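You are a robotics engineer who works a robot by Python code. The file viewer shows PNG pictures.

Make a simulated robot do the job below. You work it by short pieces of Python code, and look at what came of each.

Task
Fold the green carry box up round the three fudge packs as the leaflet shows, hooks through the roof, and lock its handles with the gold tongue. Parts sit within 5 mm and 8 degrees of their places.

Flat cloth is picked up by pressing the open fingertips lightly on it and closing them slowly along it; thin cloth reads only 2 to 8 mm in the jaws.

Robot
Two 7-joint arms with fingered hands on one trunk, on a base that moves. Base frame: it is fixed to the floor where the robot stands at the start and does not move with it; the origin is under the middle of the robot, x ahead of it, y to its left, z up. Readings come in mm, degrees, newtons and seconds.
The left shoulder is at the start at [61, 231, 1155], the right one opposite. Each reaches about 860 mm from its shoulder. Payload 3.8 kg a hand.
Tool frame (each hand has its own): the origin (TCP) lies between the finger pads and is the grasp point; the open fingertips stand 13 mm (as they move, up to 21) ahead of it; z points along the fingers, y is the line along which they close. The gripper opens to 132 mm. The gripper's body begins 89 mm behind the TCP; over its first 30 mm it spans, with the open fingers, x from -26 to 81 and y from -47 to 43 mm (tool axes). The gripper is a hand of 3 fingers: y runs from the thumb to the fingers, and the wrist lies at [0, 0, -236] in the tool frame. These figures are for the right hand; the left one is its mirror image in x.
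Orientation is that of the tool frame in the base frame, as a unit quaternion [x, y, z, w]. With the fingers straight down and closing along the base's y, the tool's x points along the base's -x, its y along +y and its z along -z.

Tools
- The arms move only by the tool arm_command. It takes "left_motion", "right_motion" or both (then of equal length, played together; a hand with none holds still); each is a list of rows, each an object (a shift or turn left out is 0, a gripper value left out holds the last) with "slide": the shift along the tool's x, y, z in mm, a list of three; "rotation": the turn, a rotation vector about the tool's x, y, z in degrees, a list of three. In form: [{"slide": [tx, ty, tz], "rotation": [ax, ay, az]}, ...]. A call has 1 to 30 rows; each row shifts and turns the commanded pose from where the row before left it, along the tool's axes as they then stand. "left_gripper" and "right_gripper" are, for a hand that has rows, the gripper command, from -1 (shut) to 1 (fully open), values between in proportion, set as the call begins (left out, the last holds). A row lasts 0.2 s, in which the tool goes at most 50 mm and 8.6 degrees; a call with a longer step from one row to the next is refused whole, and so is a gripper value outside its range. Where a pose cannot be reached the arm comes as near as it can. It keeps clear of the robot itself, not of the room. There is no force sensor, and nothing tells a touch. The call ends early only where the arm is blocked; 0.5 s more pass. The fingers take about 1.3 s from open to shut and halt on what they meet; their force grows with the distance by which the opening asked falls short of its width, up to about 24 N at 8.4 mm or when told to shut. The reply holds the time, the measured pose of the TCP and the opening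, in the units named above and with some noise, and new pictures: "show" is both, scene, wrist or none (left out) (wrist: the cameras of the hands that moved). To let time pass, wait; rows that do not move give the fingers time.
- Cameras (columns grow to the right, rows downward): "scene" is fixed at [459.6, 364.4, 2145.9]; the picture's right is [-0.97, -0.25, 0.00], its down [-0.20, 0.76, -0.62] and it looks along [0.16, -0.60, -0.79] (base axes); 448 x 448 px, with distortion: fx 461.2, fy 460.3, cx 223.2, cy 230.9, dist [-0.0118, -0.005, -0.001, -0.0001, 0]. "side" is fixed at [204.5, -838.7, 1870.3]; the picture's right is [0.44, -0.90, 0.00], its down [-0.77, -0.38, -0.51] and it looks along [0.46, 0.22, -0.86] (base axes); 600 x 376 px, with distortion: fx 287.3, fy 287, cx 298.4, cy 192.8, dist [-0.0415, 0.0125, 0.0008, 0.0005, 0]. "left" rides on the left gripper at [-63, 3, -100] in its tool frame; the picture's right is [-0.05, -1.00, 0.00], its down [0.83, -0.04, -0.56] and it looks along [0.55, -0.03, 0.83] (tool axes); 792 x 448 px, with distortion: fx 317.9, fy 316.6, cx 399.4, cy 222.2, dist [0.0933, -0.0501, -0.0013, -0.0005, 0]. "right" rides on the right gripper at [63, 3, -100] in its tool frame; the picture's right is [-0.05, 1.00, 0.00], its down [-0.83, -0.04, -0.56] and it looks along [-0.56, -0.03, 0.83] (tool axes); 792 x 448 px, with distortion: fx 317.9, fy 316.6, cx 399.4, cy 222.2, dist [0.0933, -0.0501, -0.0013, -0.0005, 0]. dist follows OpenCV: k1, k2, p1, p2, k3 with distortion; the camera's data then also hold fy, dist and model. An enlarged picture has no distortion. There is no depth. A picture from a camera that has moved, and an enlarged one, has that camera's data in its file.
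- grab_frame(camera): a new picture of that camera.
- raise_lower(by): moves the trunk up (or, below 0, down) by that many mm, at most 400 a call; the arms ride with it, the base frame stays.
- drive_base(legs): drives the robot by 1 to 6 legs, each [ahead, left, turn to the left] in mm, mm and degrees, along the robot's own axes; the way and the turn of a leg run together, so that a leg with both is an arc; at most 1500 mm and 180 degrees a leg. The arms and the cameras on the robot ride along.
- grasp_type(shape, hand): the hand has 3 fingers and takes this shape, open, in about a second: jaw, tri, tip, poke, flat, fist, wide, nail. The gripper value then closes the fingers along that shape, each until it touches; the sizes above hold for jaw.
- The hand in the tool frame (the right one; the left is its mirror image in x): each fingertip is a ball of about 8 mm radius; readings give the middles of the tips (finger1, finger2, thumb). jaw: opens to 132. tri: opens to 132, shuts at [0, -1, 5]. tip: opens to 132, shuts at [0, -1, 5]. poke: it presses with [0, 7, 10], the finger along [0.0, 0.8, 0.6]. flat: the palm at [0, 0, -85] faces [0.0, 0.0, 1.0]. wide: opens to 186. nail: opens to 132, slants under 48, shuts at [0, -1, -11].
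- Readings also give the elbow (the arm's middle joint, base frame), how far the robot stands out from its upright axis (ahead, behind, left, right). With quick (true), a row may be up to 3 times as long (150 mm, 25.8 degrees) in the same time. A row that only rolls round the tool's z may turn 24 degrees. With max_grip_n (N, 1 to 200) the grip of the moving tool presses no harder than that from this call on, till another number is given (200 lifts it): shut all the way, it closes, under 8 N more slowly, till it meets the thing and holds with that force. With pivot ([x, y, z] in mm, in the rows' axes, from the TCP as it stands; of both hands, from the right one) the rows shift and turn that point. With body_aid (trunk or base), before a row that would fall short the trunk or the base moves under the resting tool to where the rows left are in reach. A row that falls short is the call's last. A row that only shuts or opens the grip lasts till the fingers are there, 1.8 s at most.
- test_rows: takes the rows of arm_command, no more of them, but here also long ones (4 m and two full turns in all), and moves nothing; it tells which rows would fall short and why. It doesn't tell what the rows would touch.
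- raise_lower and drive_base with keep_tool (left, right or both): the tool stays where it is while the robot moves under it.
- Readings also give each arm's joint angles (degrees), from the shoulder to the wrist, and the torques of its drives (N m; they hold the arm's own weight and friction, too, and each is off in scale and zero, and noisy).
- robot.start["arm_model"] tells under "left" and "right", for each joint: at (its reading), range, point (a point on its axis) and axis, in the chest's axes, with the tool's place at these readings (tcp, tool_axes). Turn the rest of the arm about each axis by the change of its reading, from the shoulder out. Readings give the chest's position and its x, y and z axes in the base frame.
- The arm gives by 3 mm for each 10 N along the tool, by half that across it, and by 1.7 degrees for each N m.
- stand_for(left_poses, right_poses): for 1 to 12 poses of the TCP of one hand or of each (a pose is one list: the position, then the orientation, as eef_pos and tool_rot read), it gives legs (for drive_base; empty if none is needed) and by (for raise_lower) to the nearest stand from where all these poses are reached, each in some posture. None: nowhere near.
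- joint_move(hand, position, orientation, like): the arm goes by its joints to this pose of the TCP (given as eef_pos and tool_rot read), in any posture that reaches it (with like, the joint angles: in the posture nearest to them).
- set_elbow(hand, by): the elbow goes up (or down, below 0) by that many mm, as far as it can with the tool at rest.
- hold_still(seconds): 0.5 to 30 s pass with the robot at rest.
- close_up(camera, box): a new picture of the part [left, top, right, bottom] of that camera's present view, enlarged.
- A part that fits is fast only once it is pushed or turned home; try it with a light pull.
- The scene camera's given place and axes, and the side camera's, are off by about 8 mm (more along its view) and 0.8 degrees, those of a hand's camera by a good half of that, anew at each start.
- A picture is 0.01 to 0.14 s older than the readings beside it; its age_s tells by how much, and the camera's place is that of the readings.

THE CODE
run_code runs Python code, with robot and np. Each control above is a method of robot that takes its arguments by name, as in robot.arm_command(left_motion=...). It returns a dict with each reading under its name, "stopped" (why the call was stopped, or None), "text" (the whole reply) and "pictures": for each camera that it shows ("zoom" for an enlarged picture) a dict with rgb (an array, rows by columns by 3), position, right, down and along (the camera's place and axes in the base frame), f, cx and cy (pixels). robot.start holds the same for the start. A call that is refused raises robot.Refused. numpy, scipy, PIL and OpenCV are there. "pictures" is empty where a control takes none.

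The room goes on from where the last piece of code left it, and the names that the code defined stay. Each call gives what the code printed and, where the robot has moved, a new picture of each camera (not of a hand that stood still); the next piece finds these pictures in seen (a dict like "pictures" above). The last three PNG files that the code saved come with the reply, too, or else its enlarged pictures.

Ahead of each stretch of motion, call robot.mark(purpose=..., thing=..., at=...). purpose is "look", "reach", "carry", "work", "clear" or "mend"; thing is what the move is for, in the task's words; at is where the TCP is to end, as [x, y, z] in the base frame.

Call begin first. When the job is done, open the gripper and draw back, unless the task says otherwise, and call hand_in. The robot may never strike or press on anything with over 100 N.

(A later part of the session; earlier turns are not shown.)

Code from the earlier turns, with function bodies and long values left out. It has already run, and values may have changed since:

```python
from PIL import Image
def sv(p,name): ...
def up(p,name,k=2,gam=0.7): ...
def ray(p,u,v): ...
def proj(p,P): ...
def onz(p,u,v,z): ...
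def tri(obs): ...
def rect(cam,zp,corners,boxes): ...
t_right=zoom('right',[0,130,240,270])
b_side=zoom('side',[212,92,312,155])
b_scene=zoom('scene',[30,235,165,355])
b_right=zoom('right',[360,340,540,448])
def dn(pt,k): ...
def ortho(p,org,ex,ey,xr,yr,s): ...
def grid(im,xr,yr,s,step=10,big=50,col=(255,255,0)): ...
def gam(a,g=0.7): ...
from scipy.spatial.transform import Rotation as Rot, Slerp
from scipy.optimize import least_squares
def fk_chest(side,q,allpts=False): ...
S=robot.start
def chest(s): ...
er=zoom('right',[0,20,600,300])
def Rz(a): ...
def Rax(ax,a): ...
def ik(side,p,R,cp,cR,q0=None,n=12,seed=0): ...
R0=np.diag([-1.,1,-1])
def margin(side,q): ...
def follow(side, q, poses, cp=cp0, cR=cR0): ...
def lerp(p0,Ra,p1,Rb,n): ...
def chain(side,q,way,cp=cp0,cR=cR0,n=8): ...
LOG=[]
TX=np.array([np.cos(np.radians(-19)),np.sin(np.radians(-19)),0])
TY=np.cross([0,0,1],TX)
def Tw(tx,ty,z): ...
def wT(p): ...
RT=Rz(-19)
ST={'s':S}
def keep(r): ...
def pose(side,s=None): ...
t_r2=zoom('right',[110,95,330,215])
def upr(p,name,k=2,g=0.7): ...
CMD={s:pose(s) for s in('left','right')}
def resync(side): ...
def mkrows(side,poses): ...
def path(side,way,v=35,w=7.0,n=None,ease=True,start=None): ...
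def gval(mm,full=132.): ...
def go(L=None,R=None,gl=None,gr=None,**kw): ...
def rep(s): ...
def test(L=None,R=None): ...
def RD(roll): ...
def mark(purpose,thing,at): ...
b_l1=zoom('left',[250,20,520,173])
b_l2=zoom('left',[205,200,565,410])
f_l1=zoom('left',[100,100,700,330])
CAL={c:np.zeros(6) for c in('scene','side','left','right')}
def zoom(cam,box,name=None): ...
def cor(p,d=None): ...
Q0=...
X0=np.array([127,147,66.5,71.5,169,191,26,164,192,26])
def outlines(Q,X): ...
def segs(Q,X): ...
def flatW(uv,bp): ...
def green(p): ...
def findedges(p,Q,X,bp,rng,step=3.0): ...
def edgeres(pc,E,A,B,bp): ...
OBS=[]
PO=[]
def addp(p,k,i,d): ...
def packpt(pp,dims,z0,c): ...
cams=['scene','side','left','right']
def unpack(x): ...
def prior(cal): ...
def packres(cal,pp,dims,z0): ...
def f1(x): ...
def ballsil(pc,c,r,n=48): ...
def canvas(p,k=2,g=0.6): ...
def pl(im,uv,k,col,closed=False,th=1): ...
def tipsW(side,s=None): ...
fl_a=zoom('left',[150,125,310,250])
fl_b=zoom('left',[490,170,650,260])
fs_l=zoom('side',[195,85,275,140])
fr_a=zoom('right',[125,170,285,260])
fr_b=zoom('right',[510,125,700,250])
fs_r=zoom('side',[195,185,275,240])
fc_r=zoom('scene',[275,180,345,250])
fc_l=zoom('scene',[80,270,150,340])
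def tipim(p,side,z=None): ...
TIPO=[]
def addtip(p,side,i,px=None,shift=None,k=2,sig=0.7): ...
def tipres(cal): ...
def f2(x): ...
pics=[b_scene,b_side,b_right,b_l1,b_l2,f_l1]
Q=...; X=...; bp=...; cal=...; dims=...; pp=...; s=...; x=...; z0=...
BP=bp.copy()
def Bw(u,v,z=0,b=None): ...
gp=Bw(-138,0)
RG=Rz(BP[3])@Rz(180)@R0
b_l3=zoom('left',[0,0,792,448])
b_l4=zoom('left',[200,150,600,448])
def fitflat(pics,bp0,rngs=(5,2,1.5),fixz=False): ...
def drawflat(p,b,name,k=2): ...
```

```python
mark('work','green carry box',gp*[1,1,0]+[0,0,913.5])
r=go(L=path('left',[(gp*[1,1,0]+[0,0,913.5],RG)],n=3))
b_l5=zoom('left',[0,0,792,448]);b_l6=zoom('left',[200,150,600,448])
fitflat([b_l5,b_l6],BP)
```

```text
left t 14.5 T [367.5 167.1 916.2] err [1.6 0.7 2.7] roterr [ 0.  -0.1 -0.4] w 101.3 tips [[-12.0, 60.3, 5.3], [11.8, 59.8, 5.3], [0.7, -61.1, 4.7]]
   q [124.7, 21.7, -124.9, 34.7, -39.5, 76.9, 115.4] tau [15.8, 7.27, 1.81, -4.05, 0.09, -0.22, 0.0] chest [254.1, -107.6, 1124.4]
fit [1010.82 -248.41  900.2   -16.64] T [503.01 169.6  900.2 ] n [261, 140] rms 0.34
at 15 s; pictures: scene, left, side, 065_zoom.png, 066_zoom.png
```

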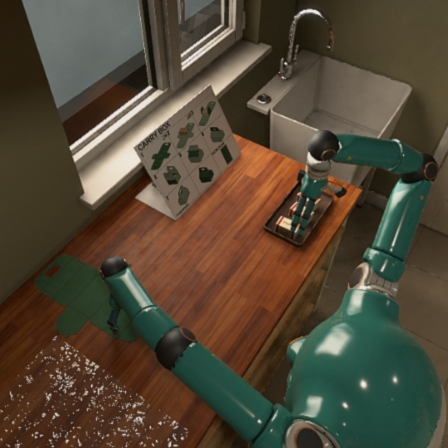

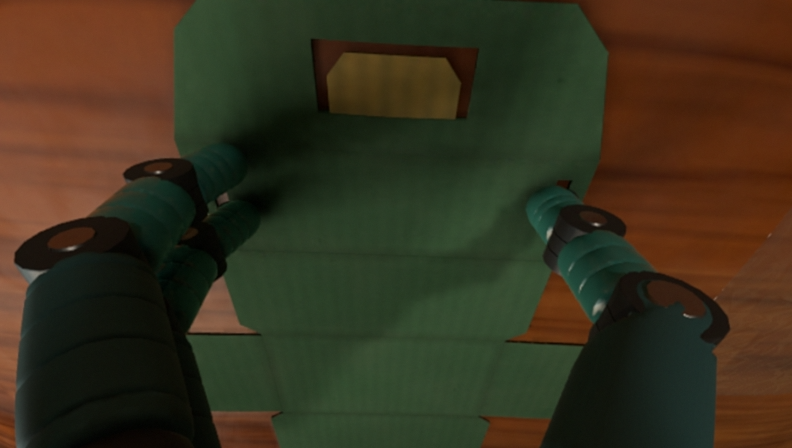

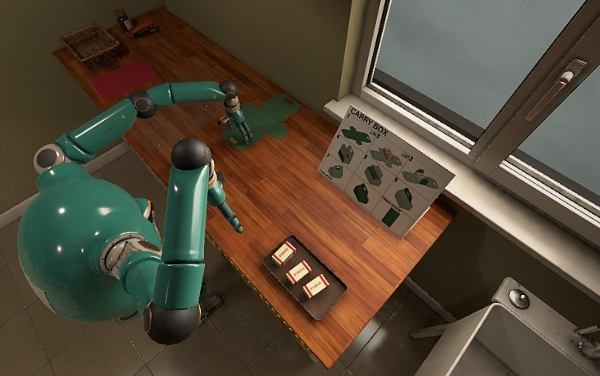

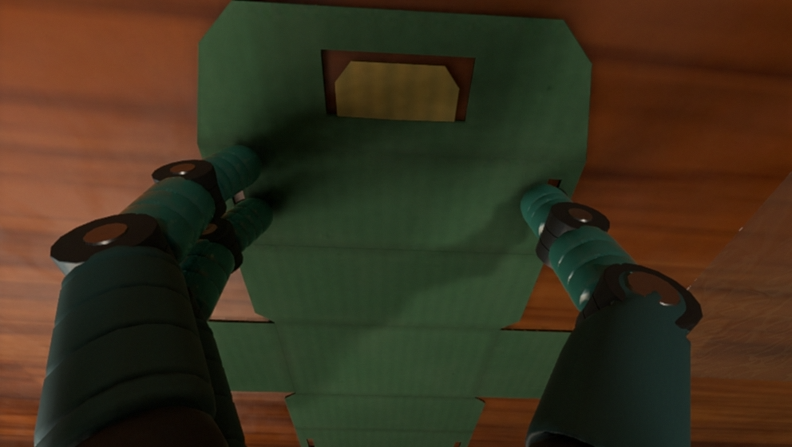

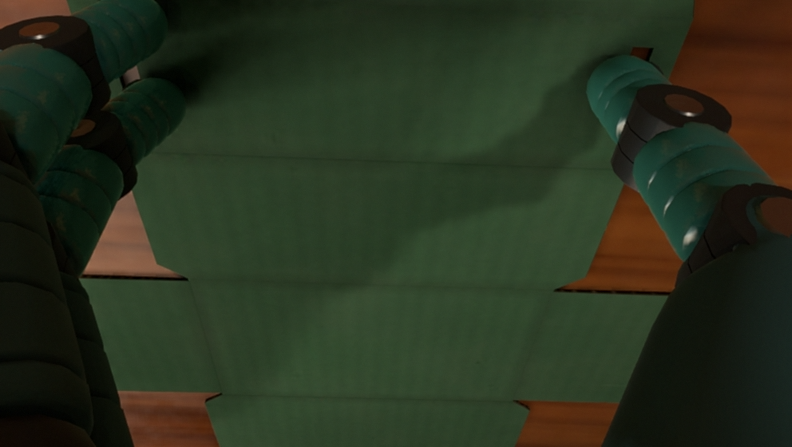

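```python
for l in LOG:
    p,R=pose('right',l);cp,cR=chest(l)
    print(l['time_s'],p,np.degrees(Rot.from_matrix(R@(RT@R0).T).as_rotvec()),l['robot x, y, heading'],l['chest position'],l['right_joint angles'],l['right_joint torques'])
for l in LOG:
    p,R=pose('left',l);cp,cR=chest(l);t,Rt=fk_chest('left',l['left_joint angles']);print(p,cp+cR@t-p,np.degrees(Rot.from_matrix(cR@Rt@R.T).as_rotvec()))
for p in(b_l3,b_l4,b_l5,b_l6,fl_a):
    t,R=p['tool'];print(R.T@(p['position']-t),(R.T@p['along'])*100,(R.T@p['right'])*100)
```

```text
6.4 [ 426.9 -493.3 1193.2] [-0.11  0.02  3.94] [231.1, -102.2, -14.9] [254.0, -107.4, 1128.6] [41.2, 126.5, 17.9, 111.8, -40.6, 107.6, 131.4] [4.38, 8.12, 3.76, -3.63, -0.02, -0.04, 0.0]
11.9 [ 427.  -493.3 1193.3] [-0.13 -0.09  3.94] [231.1, -102.2, -14.9] [254.5, -107.8, 1124.4] [42.0, 126.6, 18.1, 111.4, -40.3, 108.2, 131.5] [3.79, 8.44, 3.75, -3.71, 0.01, -0.02, -0.01]
13.5 [ 426.9 -493.3 1193.4] [-0.13 -0.09  3.94] [231.1, -102.2, -14.9] [254.4, -107.8, 1124.4] [42.0, 126.6, 18.1, 111.4, -40.3, 108.2, 131.5] [4.14, 8.09, 3.7, -3.67, -0.01, -0.02, 0.01]
14.5 [ 426.7 -493.1 1193.3] [-0.13 -0.09  3.94] [231.1, -102.1, -14.9] [254.1, -107.6, 1124.4] [41.9, 126.6, 18.1, 111.4, -40.3, 108.2, 131.5] [3.86, 7.92, 3.75, -3.48, -0.02, -0.03, 0.01]
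[ 569.7 -254.7 1099.4] [ 0.84 -0.01  0.53] [-0.07 -0.01 -0.15]
[ 867.2 -197.1 1010.4] [-1.67 -0.26 -0.98] [0.06 0.06 0.14]
[ 880.4 -208.   923.2] [-0.4   0.69 -1.07] [0.   0.03 0.15]
[ 881.9 -206.7  916.2] [-1.29 -0.59 -1.22] [0.02 0.04 0.08]
[ -63.94    1.38 -101.07] [55.54 -2.96 83.11] [ -5.45 -99.85   0.1 ]
[ -63.94    1.38 -101.07] [55.54 -2.96 83.11] [ -5.45 -99.85   0.1 ]
[-63.66   4.88 -99.23] [55.29 -2.76 83.28] [ -5.23 -99.86   0.17]
[-63.66   4.88 -99.23] [55.29 -2.76 83.28] [ -5.23 -99.86   0.17]
[ -63.26    2.35 -100.9 ] [55.43 -2.92 83.18] [ -5.37 -99.85   0.07]
at 15 s; pictures: none, as the robot has not moved
```

```python
for c in('left','right'):
    p=S['pictures'][c];t,R=pose(c,S);print(c,R.T@(p['position']-t),(R.T@p['along'])*100,(R.T@p['right'])*100)
p=seen['left'];t,R=pose('left');print('seen',R.T@(p['position']-t),(R.T@p['along'])*100,(R.T@p['right'])*100)
t,R=pose('right',LOG[0]);p=t_r2;print(R.T@(p['position']-t),(R.T@p['along'])*100,(R.T@p['right'])*100)
t,R=pose('right',S);p=t_right;print(R.T@(p['position']-t),(R.T@p['along'])*100,(R.T@p['right'])*100)
for p in(fr_a,):
    t,R=p['tool'];print(R.T@(p['position']-t),(R.T@p['along'])*100,(R.T@p['right'])*100)
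print(robot.close_up(camera='left',box=[0,0,100,100])['text'])
```

```text
left [ -60.89    3.32 -101.  ] [55.57 -3.08 83.07] [ -5.39 -99.85  -0.1 ]
right [  64.7    1.2 -100.1] [-55.39  -3.09  83.2 ] [-5.32 99.86  0.16]
seen [-63.66   4.88 -99.23] [55.29 -2.76 83.28] [ -5.23 -99.86   0.17]
[ 63.05   1.78 -99.82] [-55.6   -2.58  83.08] [-5.05 99.87 -0.29]
[  64.7    1.2 -100.1] [-55.39  -3.09  83.2 ] [-5.32 99.86  0.16]
[ 62.86   1.81 -99.84] [-55.45  -2.6   83.18] [-5.05 99.87 -0.24]
3.92 times; it has an f, cx and cy of its own
at 15 s; pictures: 068_zoom.png
```

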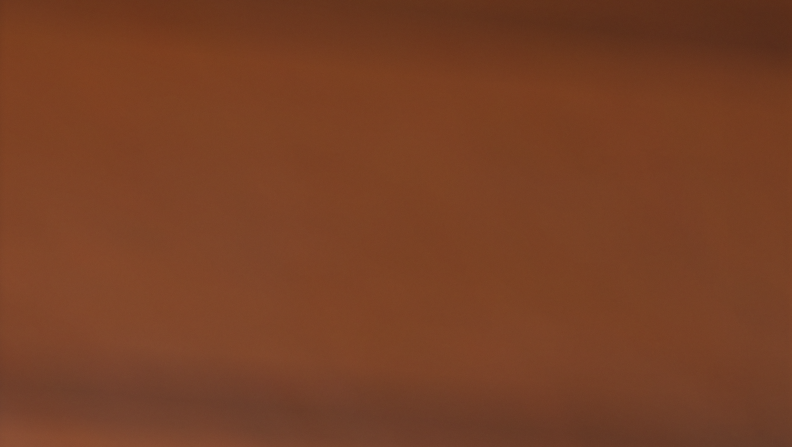

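```python
HE={}
for c,sg in(('left',-1),('right',1)):
    al=np.array([-sg*55.45,-2.85,83.15]);al/=np.linalg.norm(al);rt=np.array([-5.22,sg*99.86,0.0]);rt-=al*(rt@al);rt/=np.linalg.norm(rt)
    HE[c]=(np.array([sg*63.1,2.6,-100.2]),np.array([rt,np.cross(al,rt),al]).T)
def setpose(p,t,R):
    h,M=HE[p['cam']];p['position']=t+R@h;p['right'],p['down'],p['along']=(R@M).T;p['tool']=(t,R)
def avgpose(p,rd,cmd=None):
    if 'raw' not in p: p['raw']=(np.array(p['position']),np.array([p['right'],p['down'],p['along']]).T)
    h,M=HE[p['cam']];Rc=Rot.from_matrix(p['raw'][1]@M.T).as_matrix()
    Rs=[Rc,rd[1],rd[1]]+([cmd[1]] if cmd else []);R=Rot.from_matrix(Rs).mean().as_matrix()
    ts=[p['raw'][0]-R@h,rd[0],rd[0]]+([cmd[0]] if cmd else [])
    setpose(p,np.mean(ts,0),R)
views=[([b_right,t_right],pose('right',S)),([t_r2,fr_a,fr_b],pose('right',LOG[0])),([b_l1,b_l2,f_l1,fl_a,fl_b],pose('left',LOG[1])),([b_l3,b_l4],pose('left',LOG[2])),([b_l5,b_l6],pose('left',LOG[3]))]
# tips in the hand cameras go with the view
TIPH=[];TIPF=[]
for p,px,c,sg in TIPO:
    if p['cam'] in('left','right'):
        t,R=p['tool'];TIPH.append((p,px,R.T@(c-t),sg))
    else: TIPF.append((p,px,c,sg))
for i,(ps,rd) in enumerate(views):
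    for p in ps: avgpose(p,rd);p['view']=i
def corv(p,cal,V):
    if 'view' not in p: return cor(p,cal[p['cam']])
    q=dict(p);t,R=p['tool'];d=V[p['view']];setpose(q,t+d[:3],Rot.from_rotvec(np.radians(d[3:])).as_matrix()@R);return cor(q,cal[p['cam']])
pics=[b_scene,b_side,b_right,b_l1,b_l2,f_l1,b_l3,b_l4,b_l5,b_l6]
V=np.zeros((5,6));y=np.r_[x[:77],V.ravel()]
for rng in(4,2,1.5):
    cal,bp,pp,dims,z0=unpack(y);V=y[77:].reshape(-1,6)
    Es=[]
    for p in pics:
        q=corv(p,{c:np.zeros(6) for c in cams},V);Es.append(findedges(q,Q,X,bp,rng))
    def f4(y):
        cal,bp,pp,dims,z0=unpack(y);A,B=segs(y[41:67].reshape(-1,2),y[67:77]);V=y[77:].reshape(-1,6)
        r=[edgeres(corv(p,cal,V),E,A,B,bp)/2.0 for p,E in zip(pics,Es)]
        r+=[(proj(corv(p,cal,V),packpt(pp[i],dims,z0,c))-x_)/1.5 for p,x_,i,c in PO]
        r+=[(proj(cor(p,cal[p['cam']]),p['tool'][0]+p['tool'][1]@c)-px)/sg for p,px,c,sg in TIPH]
        r+=[(proj(cor(p,cal[p['cam']]),c)-px)/sg for p,px,c,sg in TIPF]
        return np.r_[np.concatenate(r),prior(cal),(V/[.7,.7,.7,.12,.12,.12]).ravel(),(y[41:67]-Q.ravel())/10,(b_l5['tool'][0][2]+V[4,2]-13.0-bp[2])/0.4]
    s=least_squares(f4,y,loss='soft_l1');y=s.x;cal,bp,pp,dims,z0=unpack(y);Q=y[41:67].reshape(-1,2);X=y[67:77];CAL.update(cal)
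print(cal,bp,pp,dims,z0);print(Q.round(1).tolist(),X);print(y[77:].reshape(-1,6));print(s.fun[-(24+30+27+26):-(24+30+27)].reshape(-1,2),s.fun[-1])
BP=bp.copy();PP=pp.copy();PD=dims.copy();PZ=z0
def zoom(cam,box,free=False):
    r=robot.close_up(camera=cam,box=[float(b) for b in box]);p=r['pictures']['zoom'];p['cam']=cam
    if cam in('left','right'): avgpose(p,pose(cam),CMD[cam] if free else None);p['tips']=np.array(ST['s'][cam+'_fingertips'])
    return p
drawflat(b_l5,BP,'a.png')
```

```text
{'scene': array([ 1.73,  0.88, -2.01,  0.19,  0.66, -0.04]), 'side': array([ 0.02, -2.67,  1.51,  0.32, -0.27, -0.05]), 'left': array([ 2.42,  1.8 , -0.29, -0.19, -0.08,  0.22]), 'right': array([ 2.38,  3.59, -1.9 ,  0.02, -0.11,  0.41])} [1011.2  -248.03  902.54  -17.07] [[ 474.5  -647.01  -16.78]
 [ 438.69 -720.75  -26.35]
 [ 423.   -788.91  -30.29]] [73.25 40.51 40.44] 905.4461492003245
[[199.3, 51.9], [187.3, 65.8], [152.3, 77.7], [51.0, 77.7], [40.9, 66.3], [40.8, 127.0], [23.3, 138.1], [25.5, 139.4], [28.1, 138.3], [26.2, 149.0], [22.0, 153.6], [11.9, 145.0], [2.0, 150.5]] [124.05 144.    65.06  70.83 165.4  187.51  26.07 159.92 188.03  26.28]
[[ 0.94  0.1   0.46 -0.05 -0.02 -0.05]
 [ 0.07  0.15 -0.15  0.07  0.01 -0.01]
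 [-0.33 -0.24  0.22 -0.02  0.01  0.03]
 [ 0.64 -0.09 -0.47 -0.01 -0.02 -0.03]
 [ 0.08 -0.03 -0.21 -0.   -0.01 -0.01]]
[[-0.44 -1.15]
 [ 0.46 -0.36]
 [ 0.62  1.76]
 [-0.28 -0.06]
 [ 0.7  -0.65]
 [-0.72 -0.09]
 [ 0.62 -0.1 ]
 [ 0.67  0.4 ]
 [ 0.82  0.06]
 [-1.77 -0.55]
 [-1.64  0.29]
 [-1.28  0.07]
 [-0.52 -0.33]] 0.26579951561899406
at 15 s; pictures: a.png
```

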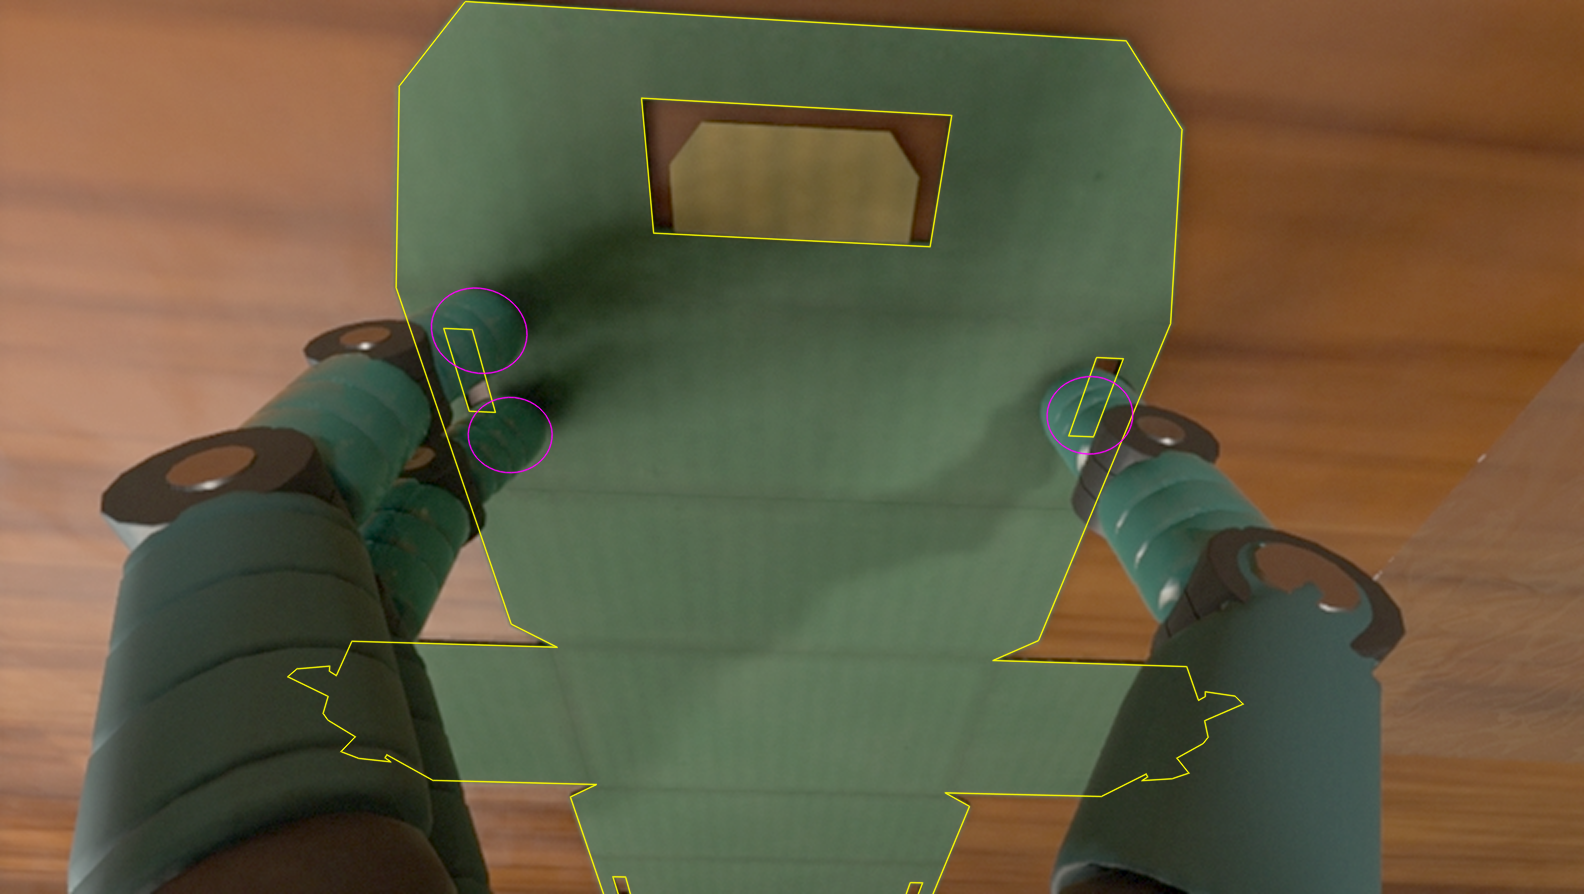

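```python
pend=Tw(195,182,913.3)
p0=CMD['left'][0]
way=[(p0+(pend-p0)*0.4,Rz(-22)@RG),(pend,Rz(-92)@RG)]
mark('carry','green carry box',pend)
r=go(L=path('left',way,v=9,w=5))
b1=zoom('left',[0,0,792,448]);b2=zoom('left',[200,150,600,448])
t,R=pose('left');t0,R0_=pose('left',LOG[3]);dR=R@R0_.T
g=np.r_[t+dR@(BP[:3]-t0),BP[3]+np.degrees(Rot.from_matrix(dR).as_rotvec()[2])];g[2]=902.5
bpn=fitflat([b1,b2],g,(8,4,2,1.5));drawflat(b1,bpn,'a.png')
```

```text
left t 19.7 T [195.9 182.  915. ] err [0.9 0.  1.7] roterr [-0.1  0.2 -0.3] w 104.1 tips [[-12.0, 60.3, 5.3], [11.8, 59.8, 5.3], [0.7, -61.1, 4.7]]
   q [135.4, 49.3, -117.5, 100.6, -62.1, 59.4, 59.0] tau [11.25, 2.99, 3.3, -1.95, 0.12, 0.3, -0.12] chest [255.3, -105.9, 1127.5]
fit [ 682.08 -269.25  903.66 -109.09] T [198.96  42.86 903.66] n [32, 13] rms 1.85
at 20 s; pictures: scene, left, side, a.png
```

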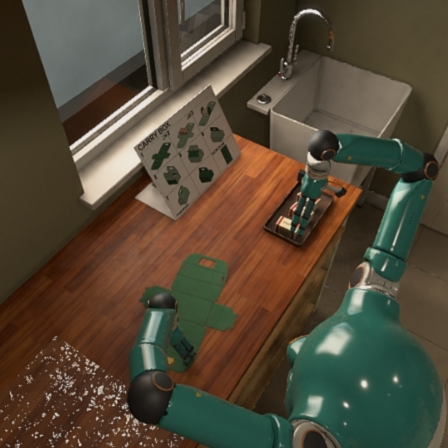

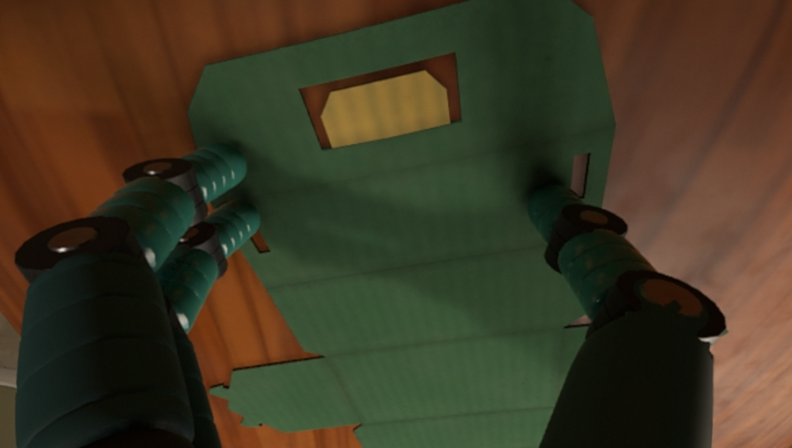

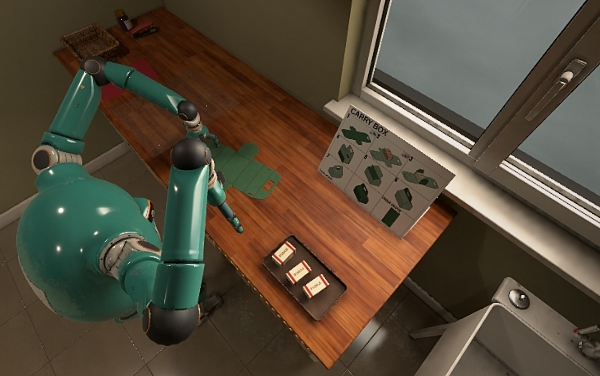

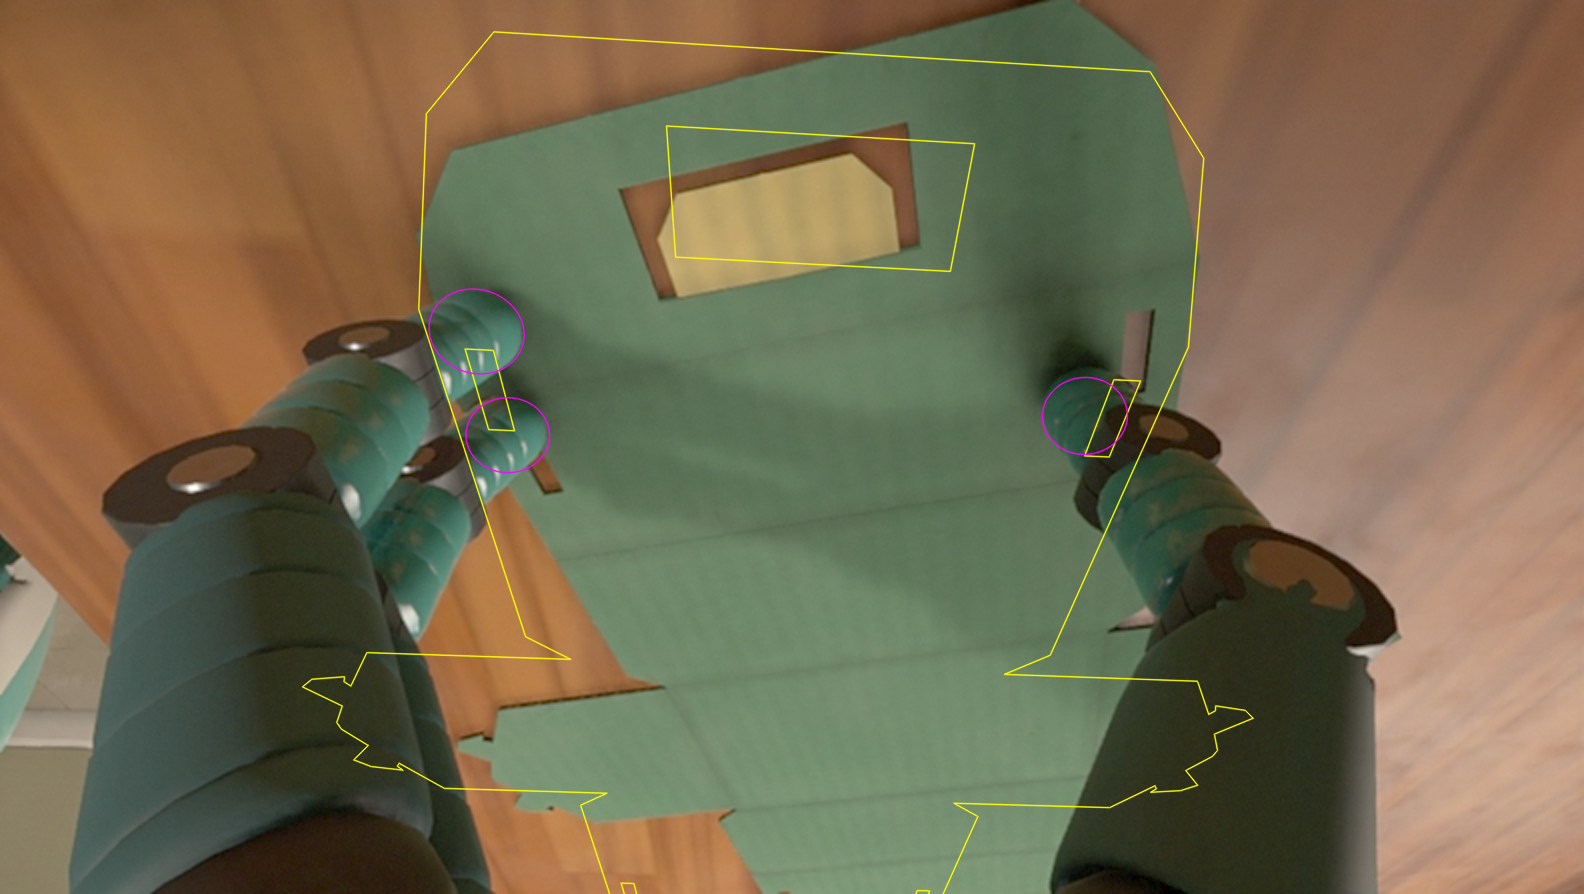

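```python
def ptsfit(p,lst,k=2,z=902.5):
    W_=np.array([onz(cor(p),*dn(px,k),z)[:2] for px,_ in lst]);U=np.array([uv for _,uv in lst],float)
    a=U-U.mean(0);b=W_-W_.mean(0);th=np.degrees(np.arctan2((a[:,0]*b[:,1]-a[:,1]*b[:,0]).sum(),(a*b).sum()))
    return np.r_[W_.mean(0)-Rz(th)[:2,:2]@U.mean(0),z,th]
g=ptsfit(b1,[((452,151),(-199.3,-51.9)),((618,188),(-187.5,-26)),((908,122),(-187.5,26)),((666,687),(-40.9,-66.3)),((733,808),(40.9,-66.3))])
BP=fitflat([b1,b2],g,(4,2,1.5))
p0,Rc=CMD['left']
da=-105.5-BP[3];print(da)
p1=p0+np.array([0,0,-0.7])
mark('carry','green carry box',p1)
r=go(L=path('left',[(p1,Rz(da)@Rc)],n=5))
b1=zoom('left',[0,0,792,448]);b2=zoom('left',[200,150,600,448])
t=pose('left')[0];g=np.r_[t+Rz(da)@(BP[:3]-t),BP[3]+da];g[2]=902.5
bpn=fitflat([b1,b2],g,(10,6,4,2,1.5));drawflat(b1,bpn,'a.png')
```

```text
fit [ 718.31 -279.29  901.85  -94.18] T [236.49  45.17 901.85] n [263, 150] rms 0.45
-11.31992166656083
left t 21.2 T [194.2 183.6 915.7] err [-0.8  1.6  3.1] roterr [ 0.1  0.2 -0.1] w 105.3 tips [[-12.0, 60.3, 5.3], [11.8, 60.7, 5.1], [0.3, -61.5, 3.6]]
   q [136.1, 49.5, -117.4, 100.9, -62.2, 60.0, 48.3] tau [11.53, 2.4, 3.33, -1.68, 0.07, -0.05, -0.13] chest [255.1, -107.1, 1125.2]
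fit [ 708.04 -276.09  902.83  -98.19] T [225.74  44.85 902.83] n [301, 145] rms 0.31
at 21 s; pictures: scene, left, side, a.png
```

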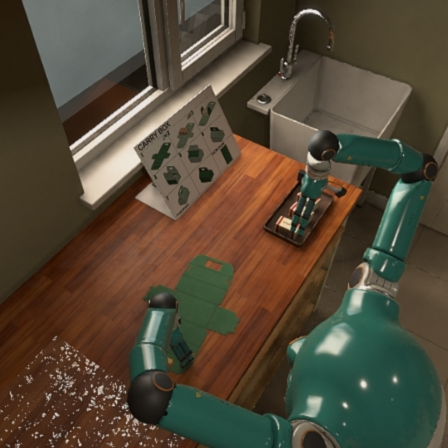

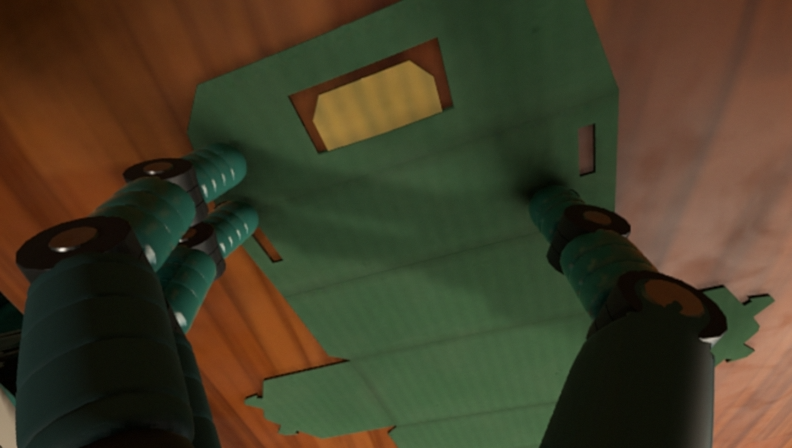

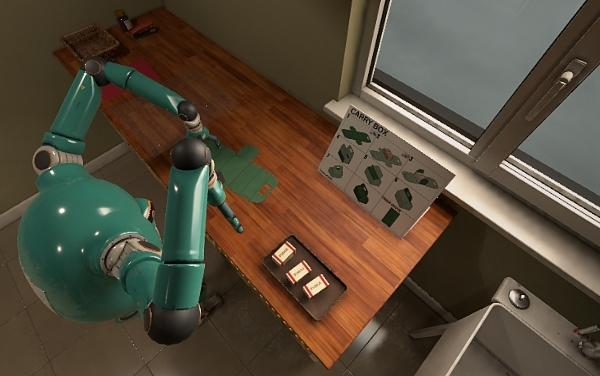

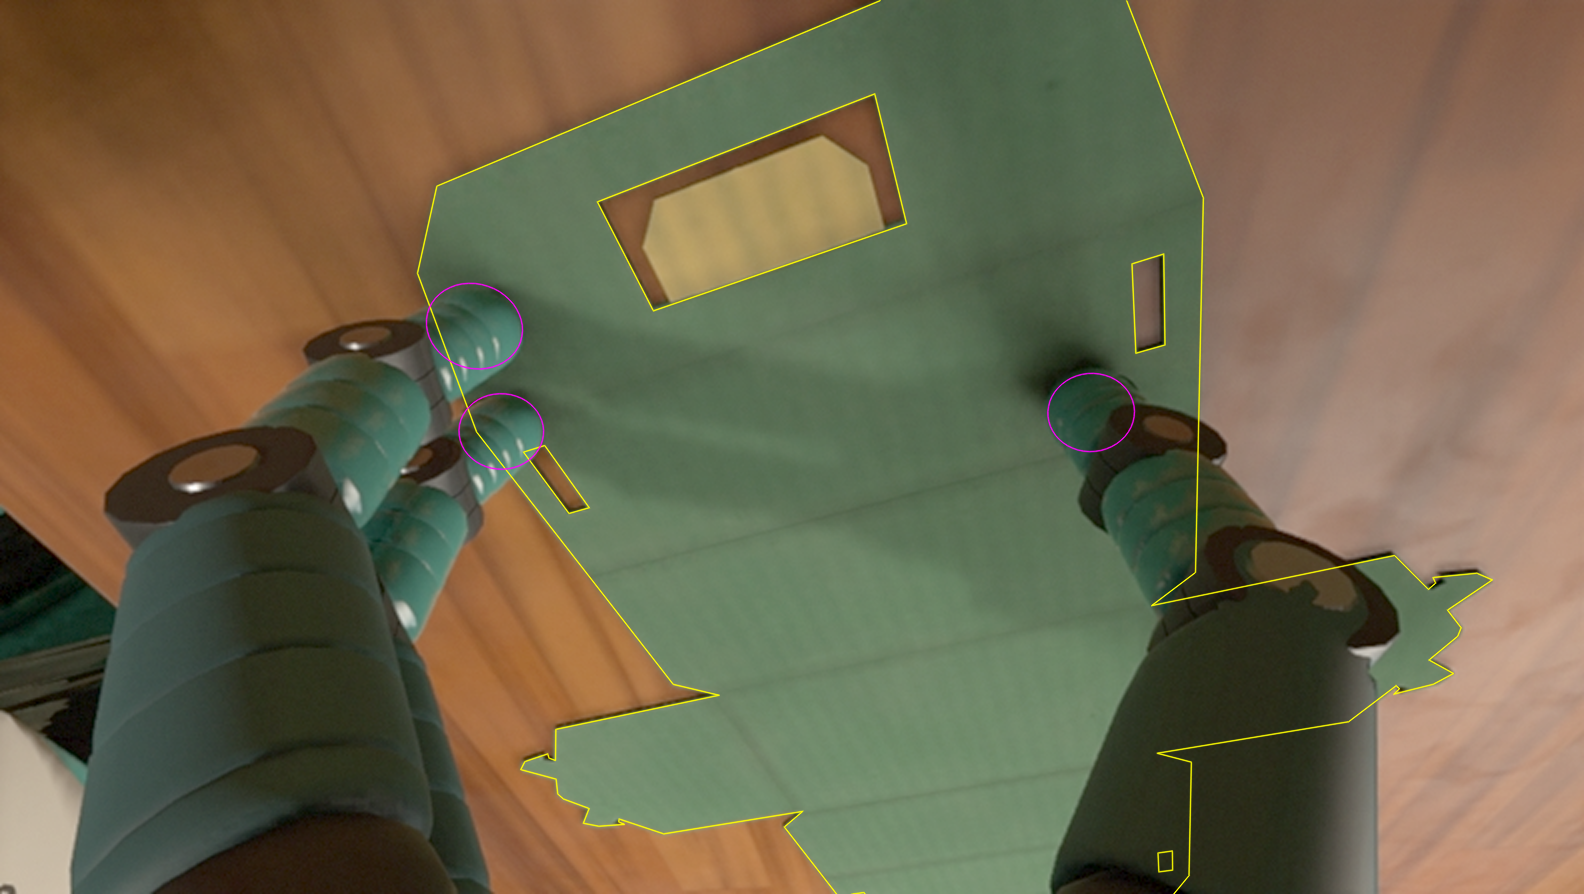

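```python
BP=bpn.copy()
er['cam']='right';avgpose(er,pose('right',S))
print(wT(onz(cor(er),*dn((0,255),2),901)),wT(onz(cor(er),*dn((1480,628),2),901)))
RR=Rz(-14.9);RB=np.array([231.1,-102.2,0])
def Rw(x,y,z): return RB+RR@np.array([x,y,z],float)
print(RR.T@(BP[:3]-RB))
for cx in(410,445):
  print('---',cx)
  # left hand, thumb far / thumb near
  test(L=[(Rw(450,150,1000),RR@Rz(90)@R0),(Rw(cx+135,0,905),RR@Rax([0,1,0],10)@Rz(90)@R0),(Rw(cx+60,0,960),RR@Rz(90)@R0)])
  test(L=[(Rw(450,150,1000),RR@Rz(90)@R0),(Rw(cx-135,0,905),RR@Rax([0,1,0],-10)@Rz(90)@R0),(Rw(cx-135,0,905),RR@Rax([0,1,0],-25)@Rz(90)@R0)])
```

```text
[ -17.32 -587.1   901.  ] [-13.7 144.1 901. ]
[505.62 -45.4  902.83]
--- 410
every row is in reach
left fingertips at the last pose, as now bent (base frame): [[632.0, -195.0, 955.0], [624.0, -218.0, 955.0], [746.0, -239.0, 956.0]]
every row is in reach
left fingertips at the last pose, as now bent (base frame): [[451.0, -146.0, 875.0], [444.0, -169.0, 875.0], [554.0, -187.0, 928.0]]
--- 445
every row is in reach
left fingertips at the last pose, as now bent (base frame): [[665.0, -204.0, 955.0], [658.0, -227.0, 955.0], [780.0, -248.0, 956.0]]
every row is in reach
left fingertips at the last pose, as now bent (base frame): [[485.0, -156.0, 875.0], [477.0, -178.0, 875.0], [588.0, -196.0, 928.0]]
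at 21 s; pictures: scene, side
```

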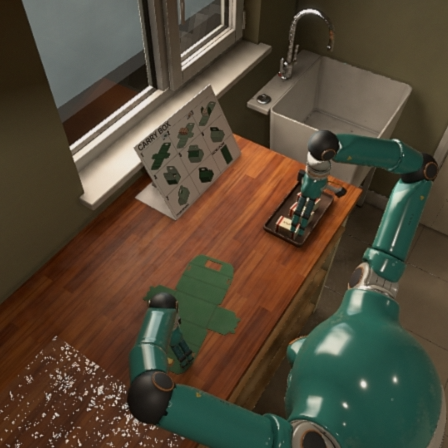

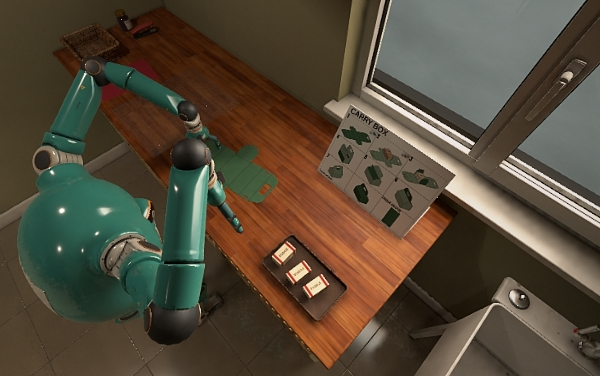

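```python
p0,Rc=CMD['left']
R1=Rc@Rax([1,0,0],0.8)
da=-7;p1=p0+TX*(-87)+TY*14
t0=pose('left')[0]
mark('carry','green carry box',p1)
r=go(L=[(p0,R1)]+path('left',[(p1,Rz(da)@R1)],v=10,start=(p0,R1)))
b1=zoom('left',[0,0,792,448]);b2=zoom('left',[200,150,600,448])
t=pose('left')[0];g=np.r_[t+Rz(da)@(BP[:3]-t0),BP[3]+da];g[2]=902.5
bpn=fitflat([b1,b2],g,(12,10,6,4,2,1.5));drawflat(b1,bpn,'a.png')
```

```text
left t 24.1 T [110.5 197.5 914. ] err [2.5 1.5 1.4] roterr [0.  0.5 0. ] w 103.6 tips [[-12.0, 60.3, 5.3], [12.0, 60.6, 4.9], [0.3, -61.5, 3.6]]
   q [140.9, 57.3, -119.4, 122.3, -70.4, 55.1, 55.9] tau [9.82, 1.85, 2.39, -0.55, 0.19, 0.23, 0.0] chest [255.3, -107.2, 1125.2]
fit [ 602.92 -221.47  909.73 -113.35] T [108.56  62.27 909.73] n [4, 2] rms 0.15
at 24 s; pictures: scene, left, side, a.png
```

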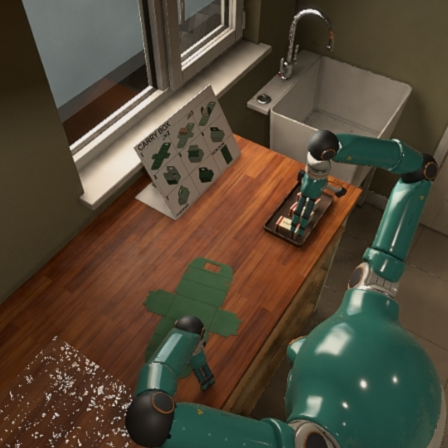

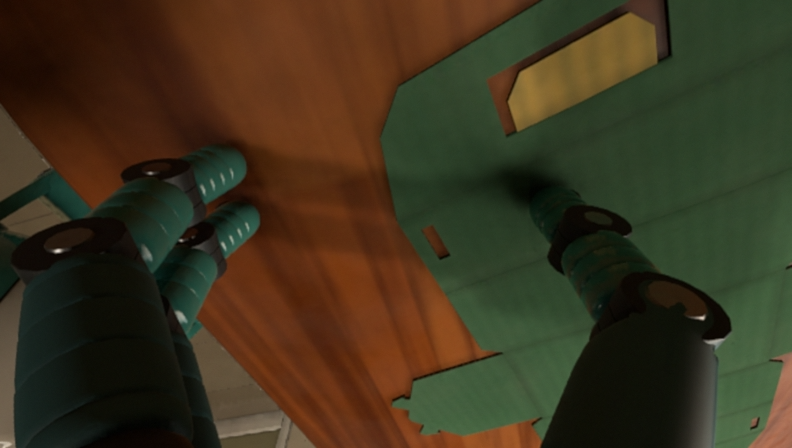

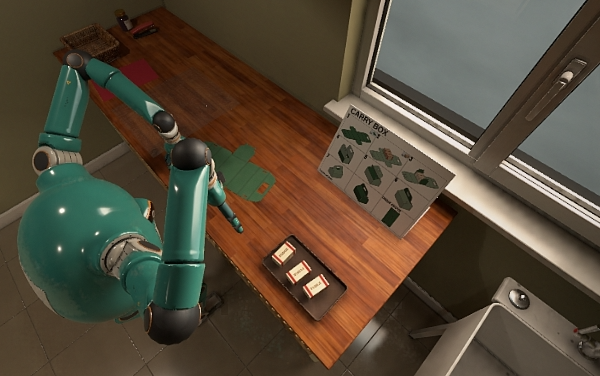

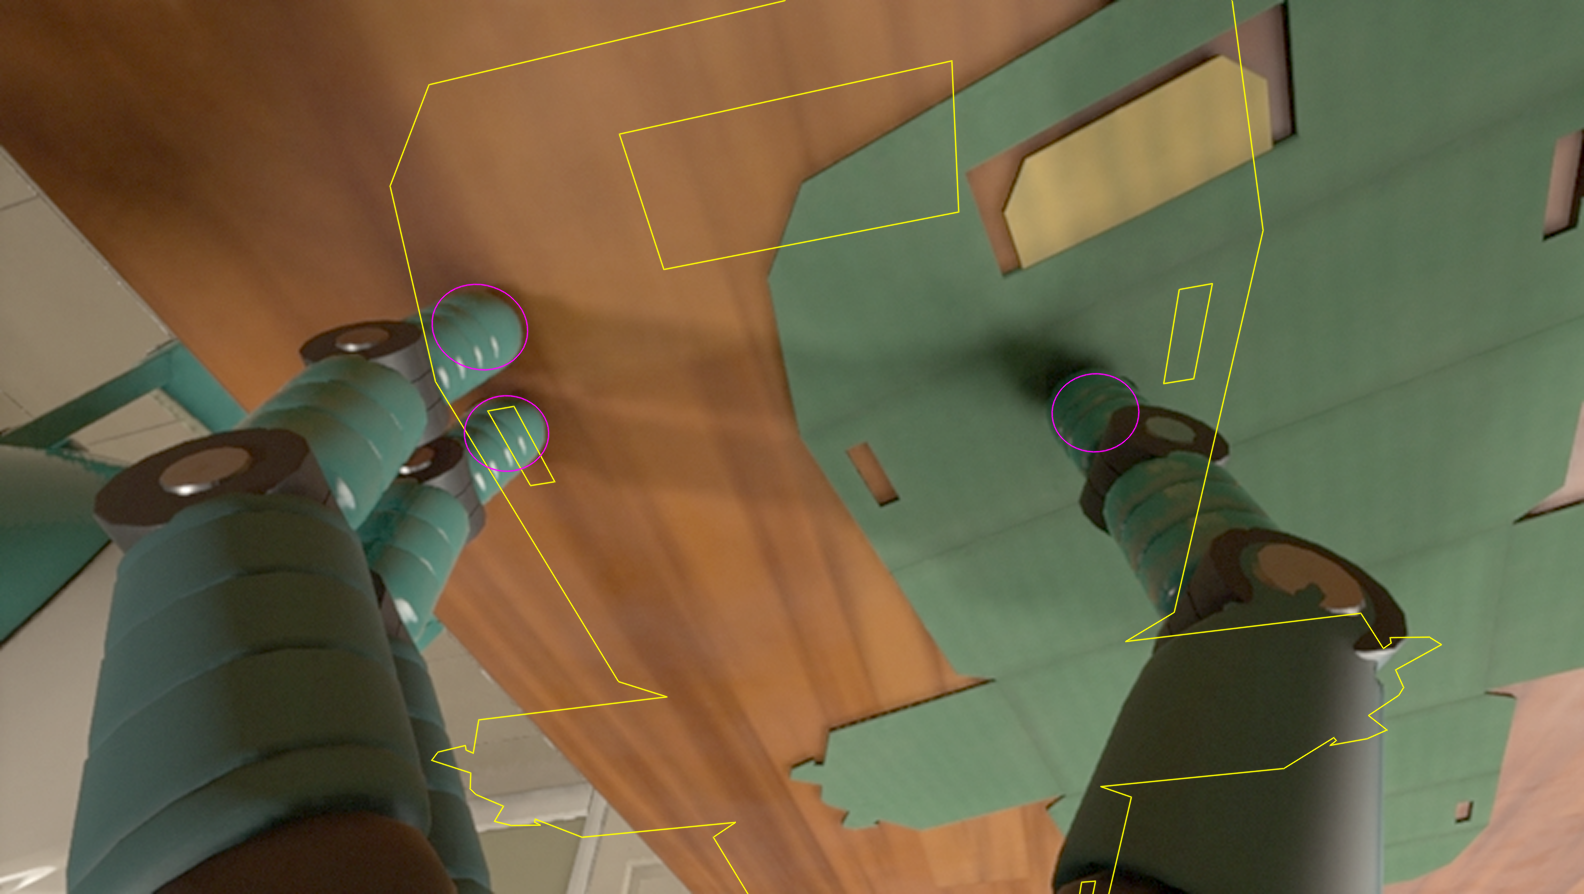

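```python
g=ptsfit(b1,[((802,183),(-199.3,-51.9)),((966,174),(-187.5,-26)),((1296,134),(-165.4,26)),((992,682),(-40.9,-66.3)),((1516,521),(-40.9,66.3))])
BP=fitflat([b1,b2],g,(4,2,1.5))
def zoomat(cam,P,rad,free=False):
    full={'scene':(448,448),'side':(600,376),'left':(792,448),'right':(792,448)}[cam]
    ff={'scene':(461.2,223.2,230.9,[-0.0118,-0.005]),'side':(287.3,298.4,192.8,[-0.0415,0.0125]),'left':(317.9,399.4,222.2,[0.0933,-0.0501]),'right':(317.9,399.4,222.2,[0.0933,-0.0501])}[cam]
    if cam in HE:
        q={'cam':cam};setpose(q,*pose(cam))
    else: q=dict(S['pictures'][cam]);q['cam']=cam
    q=cor(q);d=np.asarray(P)-q['position'];z=d@q['along'];xy=np.array([d@q['right'],d@q['down']])/z;r2=min(xy@xy,1.5)
    xy=xy*(1+ff[3][0]*r2+ff[3][1]*r2*r2);u,v=ff[1]+ff[0]*xy[0],ff[2]+ff[0]*xy[1];h=rad*ff[0]/z;w=h*full[0]/full[1]
    box=[max(0,u-w),max(0,v-h),min(full[0],u+w),min(full[1],v+h)]
    if z<=0 or box[2]-box[0]<8 or box[3]-box[1]<8: print(cam,'not in view',u,v);return None
    return zoom(cam,box,free)
tw=tipsW('left')
up(zoomat('scene',tw.mean(0),90),'a.png',3,0.6)
up(zoomat('side',tw.mean(0),90),'b.png',2,0.6)
up(zoomat('left',tw[2],20),'c.png',2,0.45)
```

```text
fit [ 703.65 -266.12  902.33  -95.78] T [218.34  52.84 902.33] n [317, 142] rms 0.42
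at 24 s; pictures: a.png, b.png, c.png
```

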